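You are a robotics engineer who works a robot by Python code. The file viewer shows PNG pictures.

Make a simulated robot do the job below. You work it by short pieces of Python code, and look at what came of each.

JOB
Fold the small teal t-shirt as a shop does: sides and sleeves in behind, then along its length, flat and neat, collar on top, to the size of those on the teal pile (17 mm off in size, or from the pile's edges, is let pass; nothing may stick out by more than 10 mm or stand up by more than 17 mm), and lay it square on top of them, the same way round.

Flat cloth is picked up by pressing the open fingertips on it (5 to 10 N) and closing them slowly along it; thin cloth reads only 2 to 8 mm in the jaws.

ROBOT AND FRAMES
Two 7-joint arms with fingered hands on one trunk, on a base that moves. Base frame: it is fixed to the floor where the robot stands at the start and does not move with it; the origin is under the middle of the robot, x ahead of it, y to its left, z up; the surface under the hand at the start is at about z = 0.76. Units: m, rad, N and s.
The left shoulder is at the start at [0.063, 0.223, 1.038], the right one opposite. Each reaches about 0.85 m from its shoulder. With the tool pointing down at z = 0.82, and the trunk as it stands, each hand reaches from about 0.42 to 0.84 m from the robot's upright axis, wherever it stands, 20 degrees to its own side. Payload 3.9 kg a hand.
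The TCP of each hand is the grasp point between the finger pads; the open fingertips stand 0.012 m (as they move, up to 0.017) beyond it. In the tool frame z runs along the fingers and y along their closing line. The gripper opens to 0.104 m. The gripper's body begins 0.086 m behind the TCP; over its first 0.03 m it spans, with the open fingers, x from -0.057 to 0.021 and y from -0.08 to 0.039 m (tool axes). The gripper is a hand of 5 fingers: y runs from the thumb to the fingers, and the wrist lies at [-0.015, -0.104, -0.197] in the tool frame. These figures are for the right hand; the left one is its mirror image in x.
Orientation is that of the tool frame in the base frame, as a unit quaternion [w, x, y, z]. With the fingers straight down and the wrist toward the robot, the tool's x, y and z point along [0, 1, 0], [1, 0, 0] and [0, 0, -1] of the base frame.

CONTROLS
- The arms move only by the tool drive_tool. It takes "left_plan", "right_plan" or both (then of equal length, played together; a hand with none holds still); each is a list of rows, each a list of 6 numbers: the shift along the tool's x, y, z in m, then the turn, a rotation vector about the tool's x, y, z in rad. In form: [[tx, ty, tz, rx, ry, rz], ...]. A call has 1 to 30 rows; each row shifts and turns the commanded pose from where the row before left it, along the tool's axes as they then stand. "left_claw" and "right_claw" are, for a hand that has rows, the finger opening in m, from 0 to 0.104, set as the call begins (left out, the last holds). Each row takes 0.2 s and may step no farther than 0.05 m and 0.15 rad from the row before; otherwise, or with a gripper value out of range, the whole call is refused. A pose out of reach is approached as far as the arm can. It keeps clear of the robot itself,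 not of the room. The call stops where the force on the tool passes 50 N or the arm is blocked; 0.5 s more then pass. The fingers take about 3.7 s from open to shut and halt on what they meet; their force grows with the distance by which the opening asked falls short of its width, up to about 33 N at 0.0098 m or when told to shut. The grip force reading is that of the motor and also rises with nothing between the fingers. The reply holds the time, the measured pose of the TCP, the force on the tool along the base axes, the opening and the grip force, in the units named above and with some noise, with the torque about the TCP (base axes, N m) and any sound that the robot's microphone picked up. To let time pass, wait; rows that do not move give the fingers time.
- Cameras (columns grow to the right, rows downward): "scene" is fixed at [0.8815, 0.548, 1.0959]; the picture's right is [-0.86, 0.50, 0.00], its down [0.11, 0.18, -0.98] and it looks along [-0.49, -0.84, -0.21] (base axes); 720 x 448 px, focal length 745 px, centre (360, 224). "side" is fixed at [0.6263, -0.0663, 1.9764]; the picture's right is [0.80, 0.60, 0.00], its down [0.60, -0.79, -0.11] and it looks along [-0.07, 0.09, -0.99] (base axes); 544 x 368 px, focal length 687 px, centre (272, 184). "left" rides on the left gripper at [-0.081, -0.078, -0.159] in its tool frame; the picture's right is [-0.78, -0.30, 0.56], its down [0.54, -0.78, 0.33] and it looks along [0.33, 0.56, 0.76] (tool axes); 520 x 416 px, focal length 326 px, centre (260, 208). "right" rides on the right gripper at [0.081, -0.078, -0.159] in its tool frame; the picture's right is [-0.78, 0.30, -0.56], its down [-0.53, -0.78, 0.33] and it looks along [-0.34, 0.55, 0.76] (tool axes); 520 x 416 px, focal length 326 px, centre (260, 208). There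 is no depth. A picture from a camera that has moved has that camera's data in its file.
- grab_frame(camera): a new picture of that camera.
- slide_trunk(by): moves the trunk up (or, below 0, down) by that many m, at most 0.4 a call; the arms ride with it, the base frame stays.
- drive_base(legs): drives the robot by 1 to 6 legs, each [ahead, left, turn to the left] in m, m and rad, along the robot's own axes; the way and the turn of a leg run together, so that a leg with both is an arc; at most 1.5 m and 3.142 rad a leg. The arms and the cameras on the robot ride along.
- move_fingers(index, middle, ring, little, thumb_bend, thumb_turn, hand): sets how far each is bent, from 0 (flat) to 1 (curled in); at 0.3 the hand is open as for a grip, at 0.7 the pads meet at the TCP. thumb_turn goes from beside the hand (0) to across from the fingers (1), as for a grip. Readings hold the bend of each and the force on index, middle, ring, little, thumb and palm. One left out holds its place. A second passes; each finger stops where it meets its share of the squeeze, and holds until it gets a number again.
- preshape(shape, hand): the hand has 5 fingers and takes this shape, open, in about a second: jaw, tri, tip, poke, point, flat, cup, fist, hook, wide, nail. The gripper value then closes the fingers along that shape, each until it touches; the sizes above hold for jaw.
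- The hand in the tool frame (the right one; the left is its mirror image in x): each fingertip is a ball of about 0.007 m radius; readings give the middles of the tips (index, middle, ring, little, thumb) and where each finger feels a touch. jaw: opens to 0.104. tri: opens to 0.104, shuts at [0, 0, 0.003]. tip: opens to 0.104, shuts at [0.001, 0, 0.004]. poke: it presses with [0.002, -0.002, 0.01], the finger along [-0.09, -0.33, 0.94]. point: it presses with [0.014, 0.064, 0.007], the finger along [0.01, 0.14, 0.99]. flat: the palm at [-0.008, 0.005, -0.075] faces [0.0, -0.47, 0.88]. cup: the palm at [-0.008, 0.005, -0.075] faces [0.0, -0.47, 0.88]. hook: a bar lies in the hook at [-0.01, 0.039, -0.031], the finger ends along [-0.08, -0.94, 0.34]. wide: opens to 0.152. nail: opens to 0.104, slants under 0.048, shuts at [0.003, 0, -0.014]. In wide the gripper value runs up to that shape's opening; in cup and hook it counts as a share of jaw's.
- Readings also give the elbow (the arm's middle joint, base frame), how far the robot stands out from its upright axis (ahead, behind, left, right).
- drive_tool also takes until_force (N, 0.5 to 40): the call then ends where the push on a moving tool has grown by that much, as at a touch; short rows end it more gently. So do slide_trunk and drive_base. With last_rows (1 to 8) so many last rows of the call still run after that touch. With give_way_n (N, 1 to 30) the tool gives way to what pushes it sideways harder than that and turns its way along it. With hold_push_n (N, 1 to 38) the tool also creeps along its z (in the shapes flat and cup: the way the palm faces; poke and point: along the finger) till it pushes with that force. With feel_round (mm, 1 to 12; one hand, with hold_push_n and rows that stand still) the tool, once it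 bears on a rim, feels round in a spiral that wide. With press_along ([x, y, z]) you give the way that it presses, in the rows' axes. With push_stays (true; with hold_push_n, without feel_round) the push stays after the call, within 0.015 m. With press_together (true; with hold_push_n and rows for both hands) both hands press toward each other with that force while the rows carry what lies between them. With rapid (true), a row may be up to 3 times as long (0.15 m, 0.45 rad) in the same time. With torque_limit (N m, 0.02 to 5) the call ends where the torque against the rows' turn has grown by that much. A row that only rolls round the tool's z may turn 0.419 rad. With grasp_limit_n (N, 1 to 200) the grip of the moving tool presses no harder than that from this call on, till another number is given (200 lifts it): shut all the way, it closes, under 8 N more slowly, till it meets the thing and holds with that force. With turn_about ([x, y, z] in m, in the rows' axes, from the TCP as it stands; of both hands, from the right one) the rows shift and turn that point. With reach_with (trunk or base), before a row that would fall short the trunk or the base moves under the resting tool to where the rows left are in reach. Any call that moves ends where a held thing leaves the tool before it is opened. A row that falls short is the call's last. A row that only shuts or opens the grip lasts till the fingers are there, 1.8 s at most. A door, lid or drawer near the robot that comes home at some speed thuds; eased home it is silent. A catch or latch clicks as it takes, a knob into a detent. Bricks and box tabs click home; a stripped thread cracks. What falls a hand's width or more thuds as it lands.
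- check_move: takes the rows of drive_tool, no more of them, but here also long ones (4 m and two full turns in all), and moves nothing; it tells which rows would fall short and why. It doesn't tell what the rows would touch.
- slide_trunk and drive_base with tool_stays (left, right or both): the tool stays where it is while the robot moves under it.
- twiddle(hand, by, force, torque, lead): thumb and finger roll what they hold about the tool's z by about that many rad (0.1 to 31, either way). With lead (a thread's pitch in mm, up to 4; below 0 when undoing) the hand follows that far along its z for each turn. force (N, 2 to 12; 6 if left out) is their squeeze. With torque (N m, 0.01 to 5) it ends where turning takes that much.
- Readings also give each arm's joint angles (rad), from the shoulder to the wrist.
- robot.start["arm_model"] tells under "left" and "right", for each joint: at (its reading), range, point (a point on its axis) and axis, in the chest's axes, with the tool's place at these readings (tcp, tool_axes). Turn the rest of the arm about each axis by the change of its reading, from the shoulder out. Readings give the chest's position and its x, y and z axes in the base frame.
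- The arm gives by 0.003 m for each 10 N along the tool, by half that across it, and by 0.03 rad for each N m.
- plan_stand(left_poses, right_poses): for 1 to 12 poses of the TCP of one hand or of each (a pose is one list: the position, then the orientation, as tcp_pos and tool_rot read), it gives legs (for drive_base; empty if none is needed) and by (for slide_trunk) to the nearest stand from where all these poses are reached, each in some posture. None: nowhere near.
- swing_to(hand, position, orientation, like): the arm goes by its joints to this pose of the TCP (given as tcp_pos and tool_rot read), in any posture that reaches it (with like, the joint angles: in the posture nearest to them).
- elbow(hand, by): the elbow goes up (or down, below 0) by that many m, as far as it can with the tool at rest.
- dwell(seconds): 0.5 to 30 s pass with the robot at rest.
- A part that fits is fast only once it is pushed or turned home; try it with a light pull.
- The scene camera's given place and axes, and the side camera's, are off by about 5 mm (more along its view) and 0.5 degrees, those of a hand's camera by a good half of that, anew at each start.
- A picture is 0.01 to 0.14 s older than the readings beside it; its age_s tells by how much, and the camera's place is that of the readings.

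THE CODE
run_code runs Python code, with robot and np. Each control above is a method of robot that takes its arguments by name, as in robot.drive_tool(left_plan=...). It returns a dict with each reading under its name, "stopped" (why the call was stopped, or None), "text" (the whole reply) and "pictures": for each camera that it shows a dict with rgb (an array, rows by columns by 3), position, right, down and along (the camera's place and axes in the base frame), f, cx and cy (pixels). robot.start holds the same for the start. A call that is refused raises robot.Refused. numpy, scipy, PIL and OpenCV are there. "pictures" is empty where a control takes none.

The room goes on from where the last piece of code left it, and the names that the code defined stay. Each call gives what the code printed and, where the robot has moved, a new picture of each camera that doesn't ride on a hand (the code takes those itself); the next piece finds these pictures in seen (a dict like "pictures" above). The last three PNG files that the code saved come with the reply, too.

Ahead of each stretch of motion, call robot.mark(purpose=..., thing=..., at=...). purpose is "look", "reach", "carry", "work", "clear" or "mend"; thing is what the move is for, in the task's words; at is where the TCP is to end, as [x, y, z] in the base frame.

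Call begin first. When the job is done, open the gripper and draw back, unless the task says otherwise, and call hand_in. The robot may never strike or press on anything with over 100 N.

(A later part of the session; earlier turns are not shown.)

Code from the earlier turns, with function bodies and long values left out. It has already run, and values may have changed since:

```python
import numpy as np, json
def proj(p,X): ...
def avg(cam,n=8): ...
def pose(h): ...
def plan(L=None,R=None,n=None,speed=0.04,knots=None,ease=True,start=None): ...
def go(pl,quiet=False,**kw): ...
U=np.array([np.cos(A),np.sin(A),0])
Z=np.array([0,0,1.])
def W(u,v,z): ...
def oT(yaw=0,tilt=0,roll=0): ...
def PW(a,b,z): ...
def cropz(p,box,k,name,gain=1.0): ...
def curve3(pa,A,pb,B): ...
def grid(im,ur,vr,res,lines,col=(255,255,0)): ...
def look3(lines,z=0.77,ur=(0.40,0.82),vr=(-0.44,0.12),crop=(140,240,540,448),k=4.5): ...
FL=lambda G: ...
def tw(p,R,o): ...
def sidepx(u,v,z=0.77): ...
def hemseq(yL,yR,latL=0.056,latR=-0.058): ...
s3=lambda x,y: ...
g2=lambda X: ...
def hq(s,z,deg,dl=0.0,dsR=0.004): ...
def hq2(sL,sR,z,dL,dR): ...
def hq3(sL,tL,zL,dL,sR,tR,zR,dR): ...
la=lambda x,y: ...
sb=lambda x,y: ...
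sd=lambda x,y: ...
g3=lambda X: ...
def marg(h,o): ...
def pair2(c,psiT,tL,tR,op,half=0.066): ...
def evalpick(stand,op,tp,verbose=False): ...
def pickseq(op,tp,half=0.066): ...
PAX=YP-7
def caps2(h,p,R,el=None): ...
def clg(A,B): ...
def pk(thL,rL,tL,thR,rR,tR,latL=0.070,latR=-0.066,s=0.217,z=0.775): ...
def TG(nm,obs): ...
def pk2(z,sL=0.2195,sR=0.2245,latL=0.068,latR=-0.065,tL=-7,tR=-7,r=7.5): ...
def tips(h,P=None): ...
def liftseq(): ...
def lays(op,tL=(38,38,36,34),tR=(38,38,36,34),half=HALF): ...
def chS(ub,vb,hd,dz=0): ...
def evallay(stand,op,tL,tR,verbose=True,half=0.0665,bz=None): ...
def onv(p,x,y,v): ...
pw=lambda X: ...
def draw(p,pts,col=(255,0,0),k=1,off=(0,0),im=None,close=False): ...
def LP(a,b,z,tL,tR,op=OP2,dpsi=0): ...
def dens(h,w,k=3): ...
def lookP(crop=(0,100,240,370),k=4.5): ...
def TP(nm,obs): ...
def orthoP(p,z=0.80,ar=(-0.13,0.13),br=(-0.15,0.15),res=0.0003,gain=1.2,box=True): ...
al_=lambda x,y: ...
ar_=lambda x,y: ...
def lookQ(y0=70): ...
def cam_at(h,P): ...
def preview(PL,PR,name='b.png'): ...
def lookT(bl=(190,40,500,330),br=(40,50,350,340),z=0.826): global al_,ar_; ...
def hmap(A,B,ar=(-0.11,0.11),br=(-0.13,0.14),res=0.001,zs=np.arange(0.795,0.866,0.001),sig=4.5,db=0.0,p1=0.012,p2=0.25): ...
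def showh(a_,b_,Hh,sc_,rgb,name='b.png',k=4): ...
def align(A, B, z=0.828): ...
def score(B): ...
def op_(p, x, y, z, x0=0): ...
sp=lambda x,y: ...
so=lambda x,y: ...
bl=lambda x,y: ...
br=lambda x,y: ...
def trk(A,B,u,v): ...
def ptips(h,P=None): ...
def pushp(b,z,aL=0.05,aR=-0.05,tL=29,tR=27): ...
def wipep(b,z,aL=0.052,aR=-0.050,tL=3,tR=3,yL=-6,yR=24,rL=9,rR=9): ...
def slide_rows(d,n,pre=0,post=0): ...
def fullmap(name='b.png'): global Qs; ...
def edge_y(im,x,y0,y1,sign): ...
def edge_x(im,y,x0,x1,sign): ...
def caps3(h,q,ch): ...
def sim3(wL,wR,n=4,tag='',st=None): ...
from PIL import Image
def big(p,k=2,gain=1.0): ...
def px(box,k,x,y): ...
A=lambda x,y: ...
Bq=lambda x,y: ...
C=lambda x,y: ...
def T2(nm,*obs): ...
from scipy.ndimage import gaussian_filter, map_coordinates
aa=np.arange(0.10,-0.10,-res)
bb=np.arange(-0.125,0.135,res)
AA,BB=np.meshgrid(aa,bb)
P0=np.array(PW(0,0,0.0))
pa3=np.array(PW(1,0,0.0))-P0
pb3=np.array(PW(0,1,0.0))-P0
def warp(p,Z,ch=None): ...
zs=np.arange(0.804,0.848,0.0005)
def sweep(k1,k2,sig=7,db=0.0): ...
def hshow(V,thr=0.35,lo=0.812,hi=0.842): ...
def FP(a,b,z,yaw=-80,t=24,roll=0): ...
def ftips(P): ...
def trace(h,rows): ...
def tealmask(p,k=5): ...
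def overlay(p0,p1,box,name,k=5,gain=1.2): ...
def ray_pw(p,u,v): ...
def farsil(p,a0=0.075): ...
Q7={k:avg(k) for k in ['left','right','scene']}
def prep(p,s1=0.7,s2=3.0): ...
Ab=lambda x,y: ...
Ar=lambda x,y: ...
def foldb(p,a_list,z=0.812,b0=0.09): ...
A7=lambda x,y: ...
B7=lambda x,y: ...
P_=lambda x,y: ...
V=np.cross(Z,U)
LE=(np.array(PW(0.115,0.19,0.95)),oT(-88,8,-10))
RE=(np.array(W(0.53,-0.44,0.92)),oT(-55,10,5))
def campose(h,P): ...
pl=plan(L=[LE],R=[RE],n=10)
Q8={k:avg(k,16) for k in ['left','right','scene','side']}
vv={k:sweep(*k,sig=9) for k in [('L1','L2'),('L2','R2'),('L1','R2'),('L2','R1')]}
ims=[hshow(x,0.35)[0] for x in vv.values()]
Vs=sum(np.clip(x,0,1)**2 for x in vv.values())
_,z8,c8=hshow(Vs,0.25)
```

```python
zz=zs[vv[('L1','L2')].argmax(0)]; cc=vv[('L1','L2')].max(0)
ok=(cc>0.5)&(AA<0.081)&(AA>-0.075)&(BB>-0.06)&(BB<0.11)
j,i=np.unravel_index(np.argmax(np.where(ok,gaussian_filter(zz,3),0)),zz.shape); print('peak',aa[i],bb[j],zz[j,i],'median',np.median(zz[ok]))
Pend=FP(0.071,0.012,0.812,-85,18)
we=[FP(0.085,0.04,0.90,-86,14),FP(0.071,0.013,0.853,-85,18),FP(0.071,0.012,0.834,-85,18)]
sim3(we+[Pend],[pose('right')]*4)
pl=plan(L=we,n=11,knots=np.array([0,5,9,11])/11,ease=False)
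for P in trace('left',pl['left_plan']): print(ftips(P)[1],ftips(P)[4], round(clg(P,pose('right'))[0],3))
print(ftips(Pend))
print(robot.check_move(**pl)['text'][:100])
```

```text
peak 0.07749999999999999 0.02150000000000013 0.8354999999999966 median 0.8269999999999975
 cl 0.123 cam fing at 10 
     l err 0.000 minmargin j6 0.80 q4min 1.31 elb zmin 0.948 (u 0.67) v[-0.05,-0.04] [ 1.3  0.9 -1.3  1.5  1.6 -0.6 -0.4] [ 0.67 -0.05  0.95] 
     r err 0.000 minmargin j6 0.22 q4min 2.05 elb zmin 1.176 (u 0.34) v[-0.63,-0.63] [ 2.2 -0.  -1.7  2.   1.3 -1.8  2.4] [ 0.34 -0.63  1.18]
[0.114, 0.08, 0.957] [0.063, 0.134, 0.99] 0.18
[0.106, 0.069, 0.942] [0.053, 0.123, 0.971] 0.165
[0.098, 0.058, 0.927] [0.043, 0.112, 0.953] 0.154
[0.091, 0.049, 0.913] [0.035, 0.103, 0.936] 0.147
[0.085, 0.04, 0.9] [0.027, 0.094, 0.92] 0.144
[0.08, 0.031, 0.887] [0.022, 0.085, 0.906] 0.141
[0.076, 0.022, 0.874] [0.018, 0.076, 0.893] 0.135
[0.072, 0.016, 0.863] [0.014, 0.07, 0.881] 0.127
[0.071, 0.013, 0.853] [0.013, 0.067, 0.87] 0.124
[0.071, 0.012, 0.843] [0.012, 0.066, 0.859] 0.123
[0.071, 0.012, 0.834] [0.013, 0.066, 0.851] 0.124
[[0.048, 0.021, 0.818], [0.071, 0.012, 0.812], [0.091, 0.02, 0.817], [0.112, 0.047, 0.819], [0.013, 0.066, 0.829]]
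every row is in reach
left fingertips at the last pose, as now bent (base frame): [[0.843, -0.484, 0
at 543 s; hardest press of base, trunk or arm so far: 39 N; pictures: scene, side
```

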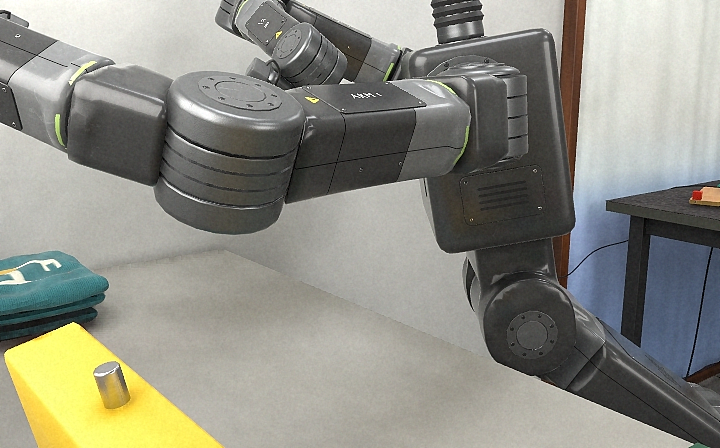

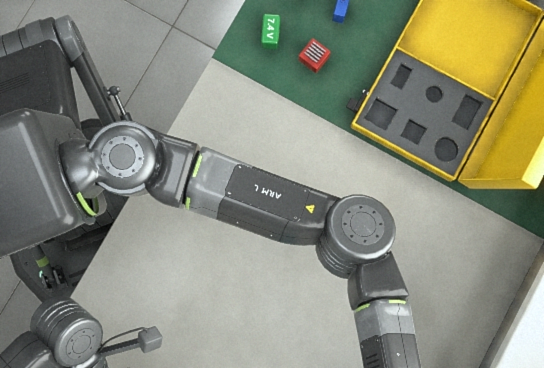

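```python
Pend=FP(0.074,0.014,0.811,-85,18)
robot.mark(purpose='work',thing='small teal t-shirt',at=[float(x) for x in Pend[0]])
we=[FP(0.087,0.042,0.90,-86,14),FP(0.074,0.015,0.853,-85,18),FP(0.074,0.014,0.834,-85,18)]
r=go(plan(L=we,n=11,knots=np.array([0,5,9,11])/11,ease=False))
r=go(plan(L=[Pend],n=5,ease=False),until_force=3.5)
print(ftips(pose('left')), r['left_finger forces'])
Q9=avg('right')
overlay(Q8['right'],Q9,(50,20,320,230),'a.png')
```

```text
t 545.4 stopped None
L T[ 0.7849 -0.496   0.7914] F[ 0.1  0.4 -0.1] gap 0.0959 grip 0.0 elbowT [ 0.67 -0.05  0.96]
R T[ 0.5301 -0.4398  0.9201] F[0.  0.4 0.7] gap 0.0896 grip 0.0 elbowT [ 0.34 -0.63  1.18]
t 547.0 stopped None
L T[ 0.786  -0.4948  0.7696] F[0.1 0.6 1.4] gap 0.0000 grip 0.1 elbowT [ 0.67 -0.05  0.95]
R T[ 0.53   -0.4398  0.9201] F[0.  0.6 0.8] gap 0.0896 grip 0.1 elbowT [ 0.34 -0.63  1.18]
[[0.051, 0.024, 0.818], [0.075, 0.014, 0.812], [0.095, 0.023, 0.818], [0.115, 0.05, 0.82], [0.016, 0.068, 0.829]] [0.0, 0.0, 0.0, 0.0, 0.0, 0.0]
at 547 s; hardest press of base, trunk or arm so far: 39 N; pictures: scene, side, a.png
```

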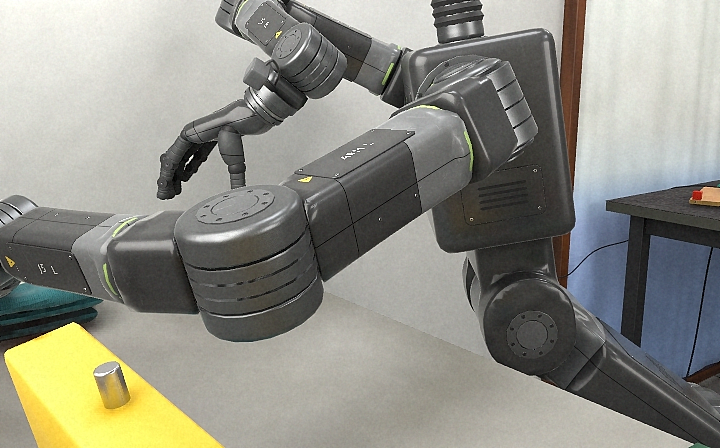

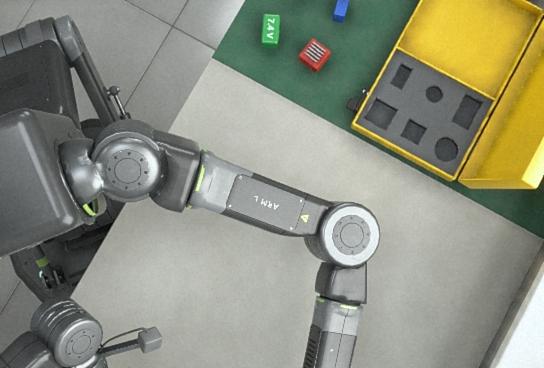

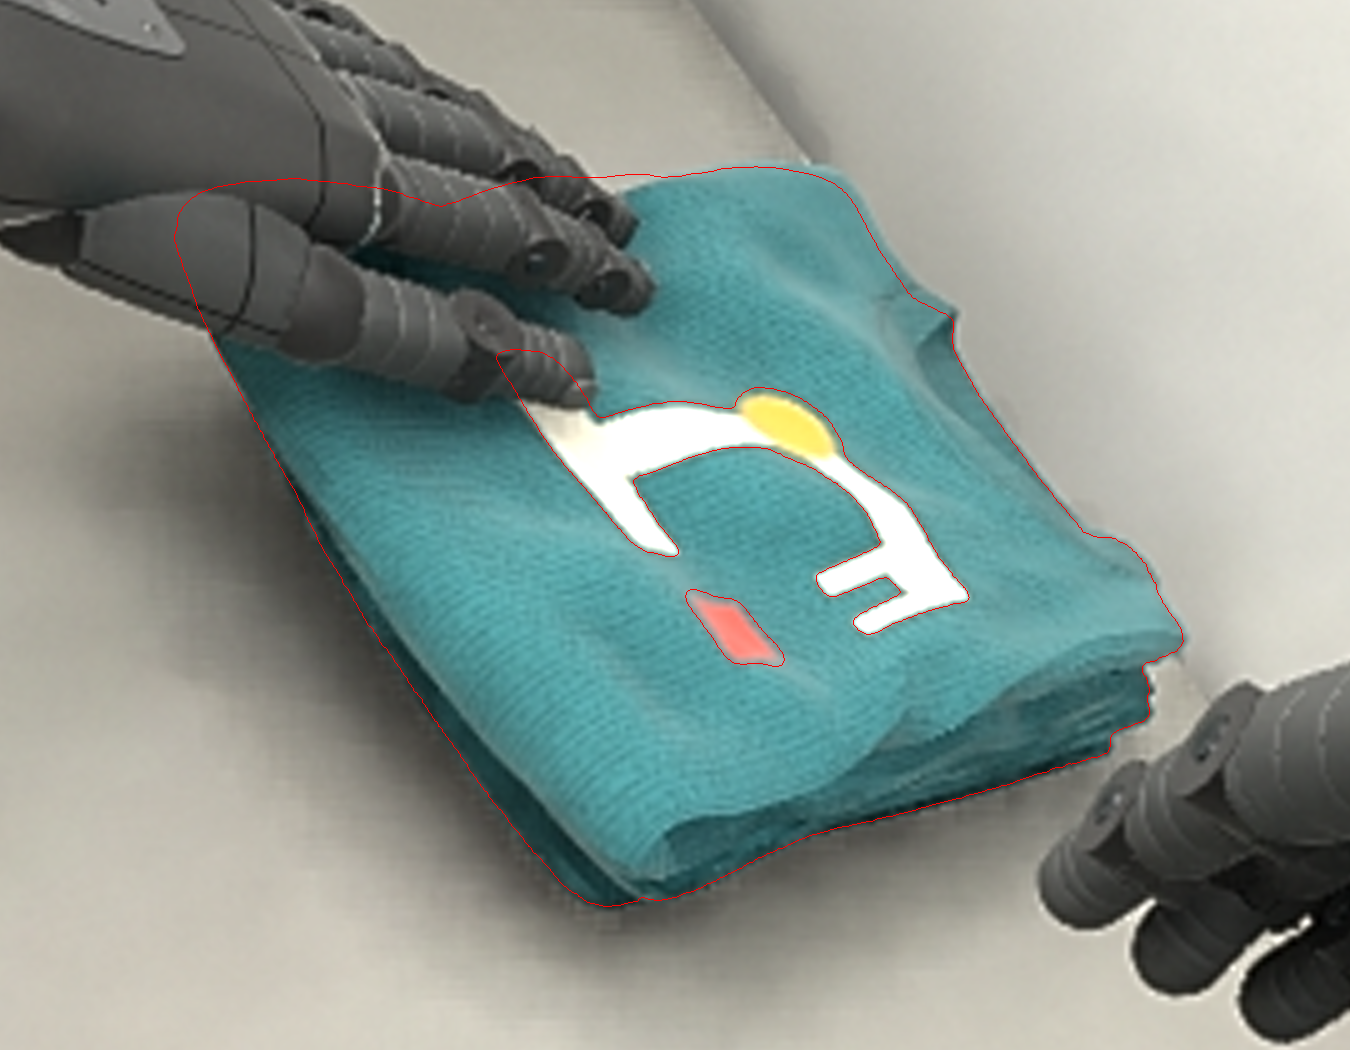

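```python
robot.mark(purpose='clear',thing='small teal t-shirt',at=[float(x) for x in LE[0]])
r=go(plan(L=[FP(0.074,0.014,0.848,-85,18)],n=4,ease=False))
print(r['left_shape'],r['left_bend'])
Q10=avg('right')
overlay(Q8['right'],Q10,(50,20,320,230),'a.png')
```

```text
t 548.3 stopped None
L T[ 0.7853 -0.4943  0.8042] F[ 0.2  0.7 -0.1] gap 0.0959 grip 0.0 elbowT [ 0.67 -0.05  0.96]
R T[ 0.5301 -0.4398  0.9201] F[-0.2  0.4  0.8] gap 0.0896 grip 0.1 elbowT [ 0.34 -0.63  1.18]
flat [0.0, 0.0, 0.0, 0.0, 0.7, 0.0]
at 548 s; hardest press of base, trunk or arm so far: 39 N; pictures: scene, side, a.png
```

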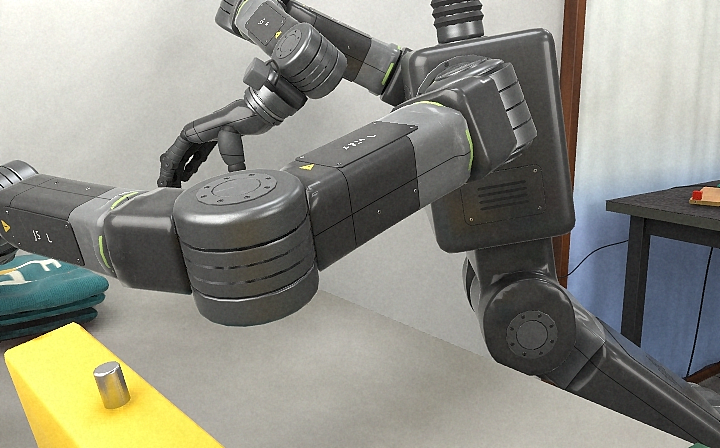

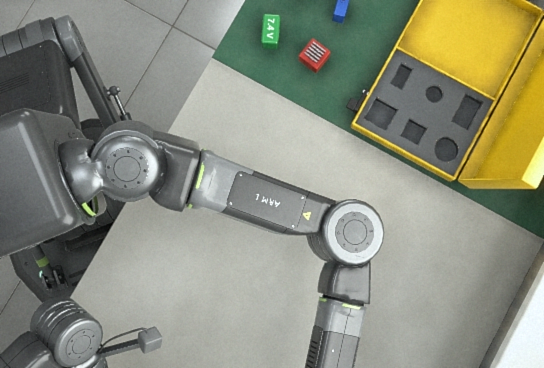

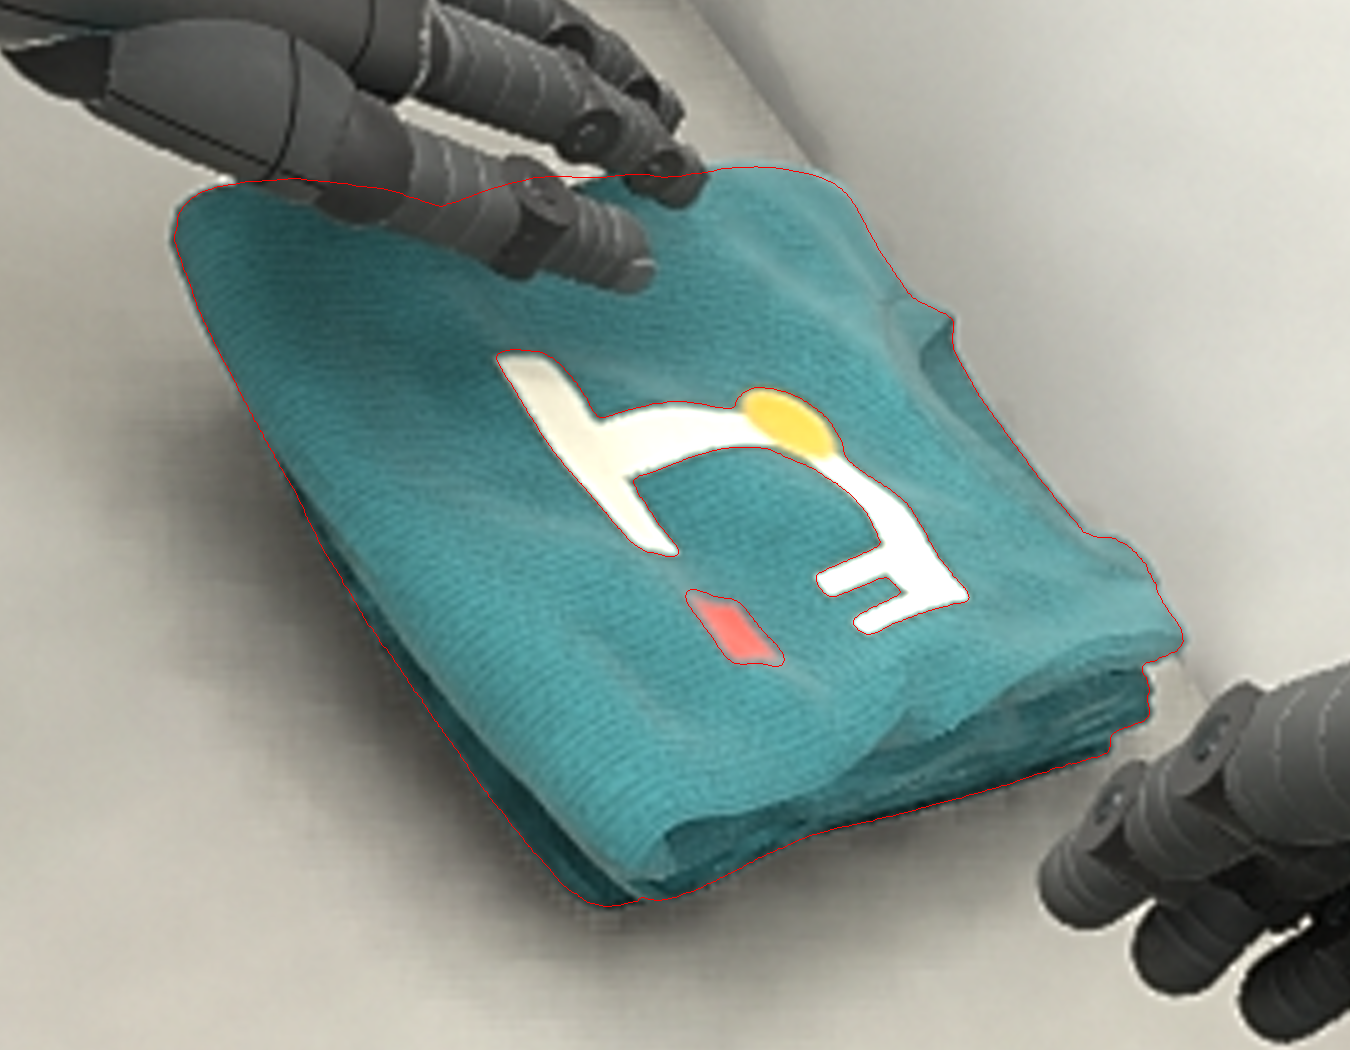

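```python
LM=(np.array(PW(0.10,0.125,0.895)),oT(-88,6,-8))
LE2=(np.array(PW(0.115,0.205,0.95)),oT(-88,8,-10))
print([np.round(proj({**Q8['left'],**(lambda Rr:{'position':LM[0]+Rr.apply(np.array(Q8['left']['position'])-LE[0]),'right':Rr.apply(np.array(Q8['left']['right'])),'down':Rr.apply(np.array(Q8['left']['down'])),'along':Rr.apply(np.array(Q8['left']['along']))})(LM[1]*LE[1].inv())},PW(a,b,0.825))).tolist() for a,b in [(0.09,-0.09),(0.08,0.02),(0.09,0.12),(-0.09,0.12),(-0.09,-0.09)]])
robot.mark(purpose='clear',thing='small teal t-shirt',at=[float(x) for x in LE2[0]])
r=go(plan(L=[LM],n=6,ease=False))
M1=avg('left',16)
r=go(plan(L=[LE2],n=6,ease=False))
Q11={k:avg(k,16) for k in ['left','right','scene','side']}
overlay(Q8['right'],Q11['right'],(50,20,320,230),'a.png')
cropz(M1,(210,30,520,340),4,'b.png',1.1)
views={'L1':M1,'L2':Q11['left']}
pre={'L1':prep(M1,0.8,3.0),'L2':prep(Q11['left'],0.6,2.3)}
VV=sweep('L1','L2',sig=9)
im,z9,c9=hshow(VV,0.35)
Image.fromarray(np.hstack([hshow(vv[('L1','L2')],0.35)[0],im])).resize((1200,780),0).save('c.png')
print('      '+' '.join('%4d'%round(a*1000) for a in aa[20::20]))
for j in range(20,len(bb),20):
    print('%5d '%round(bb[j]*1000)+' '.join(('%4d'%round((z9[j,i]-0.8)*1000)) if c9[j,i]>0.35 else '   .' for i in range(20,len(aa),20)))
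```

```text
[[246.0, 130.0], [284.0, 190.0], [317.0, 287.0], [563.0, 157.0], [388.0, 34.0]]
t 549.8 stopped None
L T[ 0.8223 -0.473   0.8957] F[ 0.1  0.5 -0.3] gap 0.0959 grip 0.1 elbowT [ 0.69 -0.1   1.01]
R T[ 0.5299 -0.44    0.92  ] F[0.4 0.4 0.7] gap 0.0896 grip 0.1 elbowT [ 0.34 -0.63  1.18]
t 551.5 stopped None
L T[ 0.8324 -0.3916  0.9503] F[-0.1  0.5 -0.1] gap 0.0959 grip 0.0 elbowT [ 0.68 -0.05  1.03]
R T[ 0.53   -0.4399  0.9201] F[0.3 0.7 0.8] gap 0.0896 grip 0.1 elbowT [ 0.34 -0.63  1.18]
        90   80   70   60   50   40   30   20   10    0  -10  -20  -30  -40  -50  -60  -70  -80  -90
 -115    .    .    .    .    .    .    .    .    .    .    .    .    .    .    .    .    .    .    .
 -105    .    .    .    .    4    .    .    .    .    .    .    .    .    .    .    .    .    .    .
  -95    .    .    .    4    4    4    4    .    .    .    .    .    .    .    4    8    6    .    .
  -85    .    .   11   11    8    4   11    9    8    7    8    8    8    9   11   14   12    .    .
  -75    .    .   17   17   15   11   17   16   15   15   14   12   16   18   20   21   19    .    .
  -65    .    .   21   23   21   19   24   23   22   22   22   22   24   25   28   29   25   18    .
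  -55    .    .   24   30   27   26   28   27   28   30   30   30   33   33   35   33   25   20    .
  -45    .    .   27   37   34   34   24   33   33   37   36   39   39   41   42   36   31   22    .
  -35    .   28   29   45   20   22   32   38   43   41   41   46   47   46   47   39   37   20    .
  -25    .   30   32   28   26   27   40   26   47   46   39   44   47   20   20   20   30   21    .
  -15    .   27   28   33   33   33   17    8   22   23   23   26   28   28   28   27   36    4    .
   -5    .   28   29   27   26   27   19   15   28   27   29   33   34   33   34   33   40    .    .
    5    .   31   27   28   25   21   22   20   31   29   33   35   35   34   34   36   39    .    .
   15    .   22   24   26   23   21   22   22   14   12   34   36   35   34   34   36   42    .    .
   25    .   27   27   26   24   24   21   21   19   15    4   39   38   35   38   38   36    .    .
   35    .   25   27   25   24   22   21   22   16   13   13   46   44   40   44   38   35    .    .
   45    .   27   26   23   23   22   22   23   20   19   19   47   47   47   32   35   33    .    .
   55    .   27   26   24   23   17   28   28   26   23   23   22   20   23   23   26   33    .    .
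   65    .   28   27   24   22   22   30   29   26   25   25   24   25   27   27   28   31    .    .
   75    .   28   27   23   22   25   28   27   27   27   27   27   30   30   30   30   31    .    .
   85    .   27   25   22   19   20   30   28   28   29   30   30   30   32   30   27   28    .    .
   95    .   26   23   21   18   19   18   15    .    .   28   29   30   30   28   27   28    .    .
  105    .   25   22   22   19   13   19   18   18   23   26   28   27   28   29   29   29    .    .
  115    .   15   15   12   12   13   16   18   20   21   24   25   26   27   28   29    .    .    .
  125    .    .    .    .    .    .    .   22    .   22   20   23   25   27   23    .    .    .    .
at 552 s; hardest press of base, trunk or arm so far: 39 N; pictures: scene, side, a.png, b.png, c.png
```

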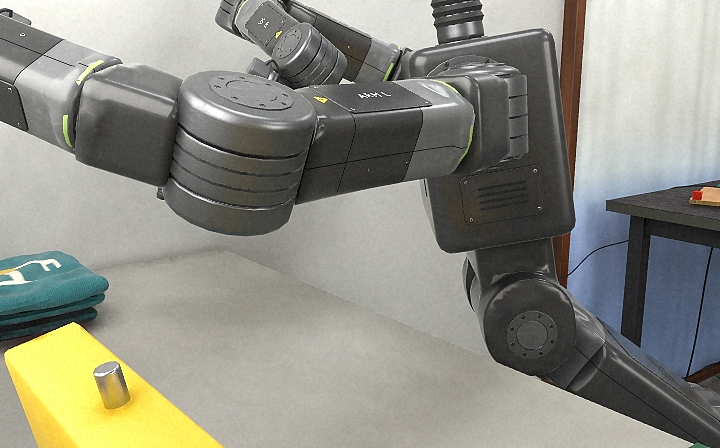

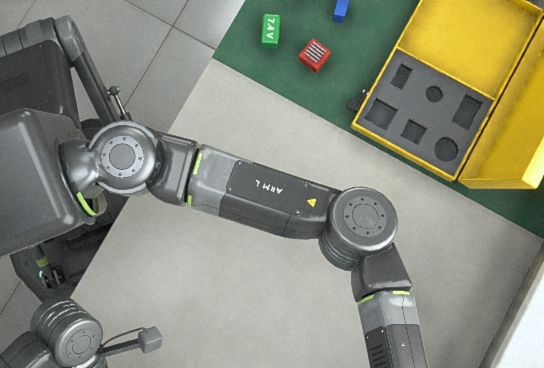

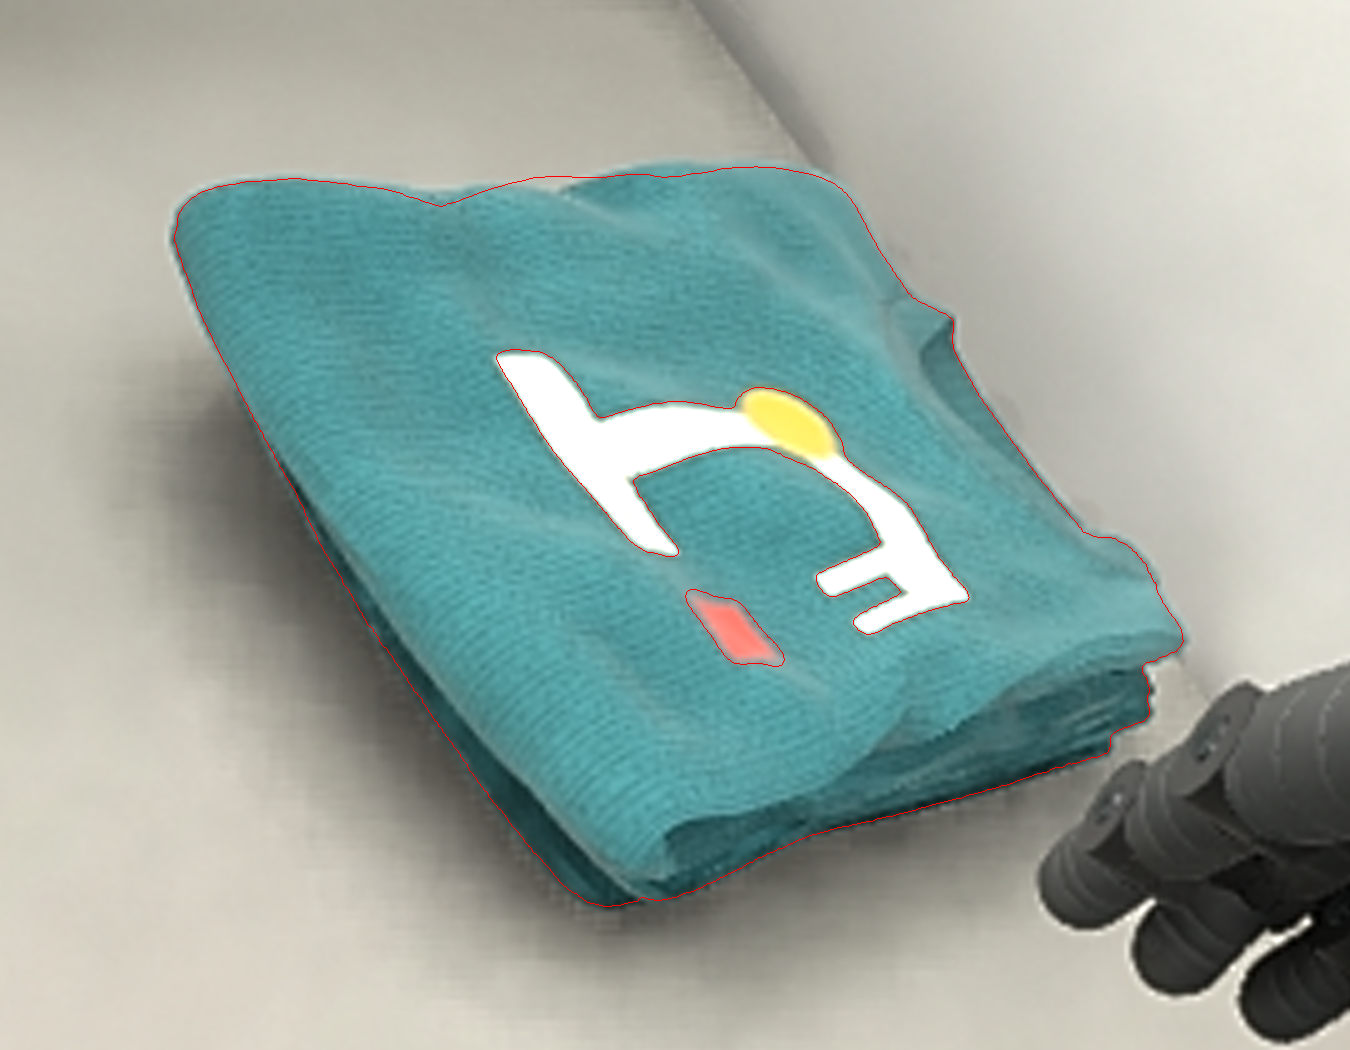

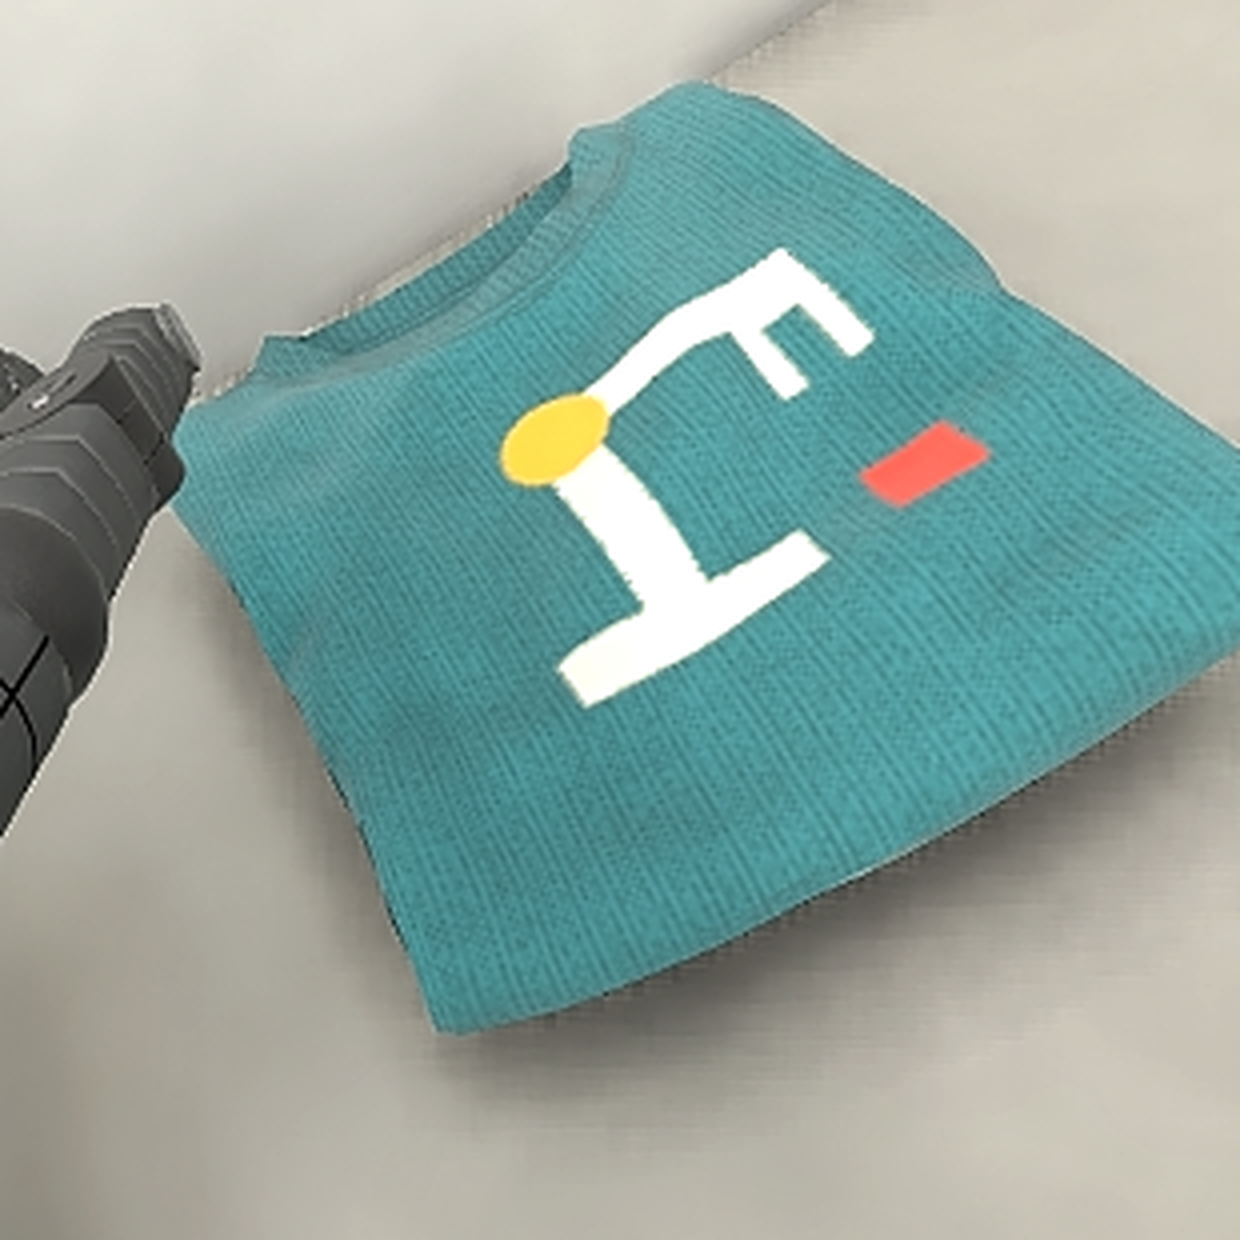

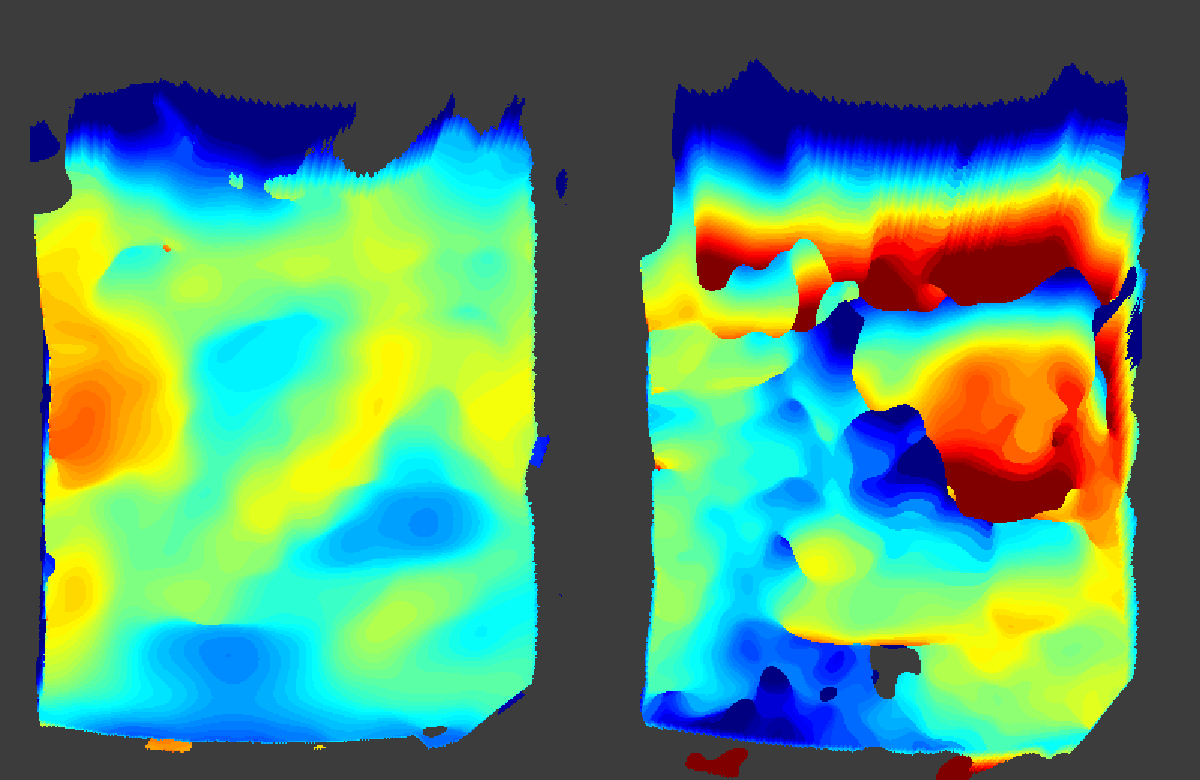

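```python
def edge_a(p,b,z):
    m,_=tealmask(p,5) if p.get('_m') is None else (p['_m'],None); p['_m']=m
    as_=np.arange(0.06,0.125,0.0002)
    X=P0+as_[:,None]*pa3+b*pb3; X[:,2]=z
    d=X-np.array(p['position']); zc=d@np.array(p['along'])
    uu=p['cx']+p['f']*(d@np.array(p['right']))/zc; vv_=p['cy']+p['f']*(d@np.array(p['down']))/zc
    mm=m[np.clip(np.round((vv_+0.5)*5-0.5).astype(int),0,2079),np.clip(np.round((uu+0.5)*5-0.5).astype(int),0,2599)]
    k=np.where(mm==0)[0]; return as_[k[0]] if len(k) else np.nan
def crossfar(pl_,pr_):
    out=[]
    for b in np.arange(-0.06,0.11,0.015):
        zz_=np.arange(0.812,0.846,0.001)
        dl=np.array([edge_a(pl_,b,z) for z in zz_]); dr=np.array([edge_a(pr_,b,z) for z in zz_])
        k=np.nanargmin(np.abs(dl-dr)); out.append('%d:(a%.0f,z%.0f)'%(round(b*1000),dl[k]*1000,(zz_[k]-0.8)*1000))
    return ' '.join(out)
print(np.round(pw(Q8['left']['position']),3),np.round(pw(Q11['left']['position']),3),np.round(pw(M1['position']),3),np.round(pw(Q11['right']['position']),3))
print('before',crossfar(Q8['left'],Q8['right']))
print('now   ',crossfar(Q11['left'],Q11['right']))
print('now M1',crossfar(M1,Q11['right']))
views={'L1':M1,'L2':Q11['left'],'R':Q11['right']}
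pre={'L1':prep(M1,1.0,3.5),'L2':prep(Q11['left'],0.6,2.3),'R':prep(Q11['right'],0.5,2.0)}
V1=sweep('L1','R',sig=10); V2=sweep('L2','R',sig=10)
Vs=np.clip(V1,0,1)**2+np.clip(V2,0,1)**2
im,z9,c9=hshow(Vs,0.15)
Image.fromarray(im).resize((600,780),0).save('a.png')
print('      '+' '.join('%4d'%round(a*1000) for a in aa[20:160:10]))
for j in range(100,len(bb)-40,20):
    print('%5d '%round(bb[j]*1000)+' '.join(('%4d'%round((z9[j,i]-0.8)*1000)) if c9[j,i]>0.15 else '   .' for i in range(20,160,10)))
cropz(Q11['left'],(230,30,520,280),4,'b.png',1.1)
```

```text
[0.065 0.292 1.108] [0.067 0.307 1.108] [0.046 0.223 1.054] [-0.186  0.303  1.07 ]
before -60:(a60,z41) -45:(a94,z23) -30:(a92,z23) -15:(a90,z24) 0:(a89,z25) 15:(a90,z24) 30:(a91,z21) 45:(a91,z16) 60:(a90,z19) 75:(a90,z22) 90:(a90,z23) 105:(a91,z20)
now    -60:(a60,z40) -45:(a94,z24) -30:(a92,z26) -15:(a90,z28) 0:(a90,z25) 15:(a91,z18) 30:(a91,z20) 45:(a91,z19) 60:(a91,z20) 75:(a90,z22) 90:(a91,z23) 105:(a91,z21)
now M1 -60:(a60,z39) -45:(a94,z24) -30:(a91,z26) -15:(a89,z29) 0:(a88,z28) 15:(a88,z21) 30:(a87,z24) 45:(a86,z24) 60:(a86,z23) 75:(a86,z26) 90:(a87,z26) 105:(a88,z24)
        90   85   80   75   70   65   60   55   50   45   40   35   30   25
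  -75   13   14   14   17   16   16   15   15    .    .   12   13   14   15
  -65   18   18   22   21   21   23   22   22   21   21    .    .   17   19
  -55    .   22    5   12   26   26   26   29   28   29   28   17   18   23
  -45    .   22   10   11   13   22   26   26   35   36   36   21   24   25
  -35    .   21    .    .   17   22   26   26   26   25   26   26   27   27
  -25    .    .    .    .   38   23   26   27   27   27   26   26   26   26
  -15    .    .    .    .    .    .   31   31   30   29    .    .    .   20
   -5    .    .   30   31    .    .    .    .   30   30    .    .   22   22
    5    .    .    .    .   28    .   30   30   30    .    .    .   22   22
   15    .    .   24   29   28    .    .   30   29    .    .    .   23   23
   25    .    .    .    .    .    .    .    .    .    .    .    .   24   25
   35    .    .    .    .    .    .   28   27   26   26    .    .    .   27
   45    .    .    .   28   28    .    .   25   25   25   24   24   19   27
   55    .    .    .    .    .   25   25   24   24   24   24   24   24   24
   65    .    .    .    .    .    .   26   25   24   25   25   25   25   25
   75    .    .    .   29    .    .   25   25   25   25   26   26   26   22
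   85    .    .    .   28   27   27   24    .    .    .   22   22   28   28
   95    .    .   26   26   26   24   23    .    .   20   19   19   18   18
  105    .    .   26   24   24   23   22   22   21   21   20   20   19   19
at 552 s; hardest press of base, trunk or arm so far: 39 N; pictures: a.png, b.png
```

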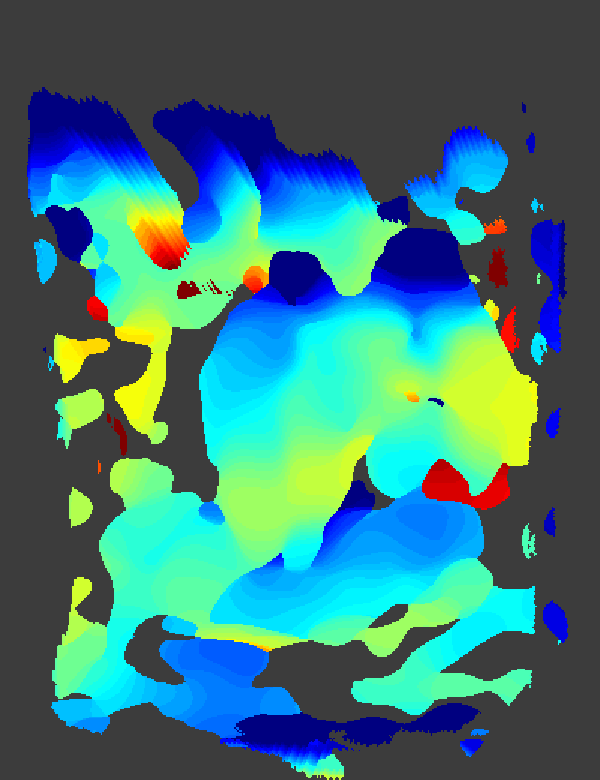

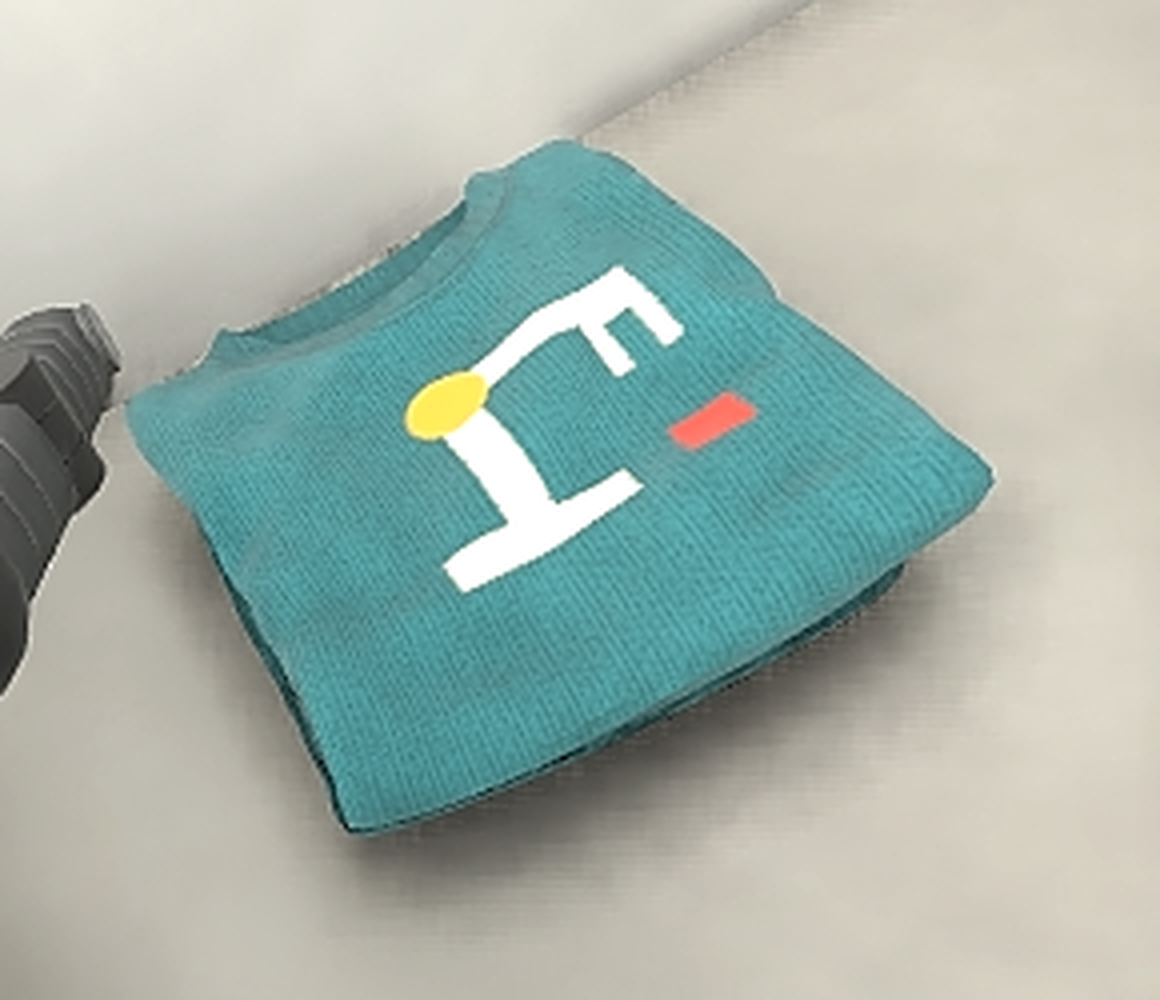

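Request:
hand_in()

```text
Handed in.
```

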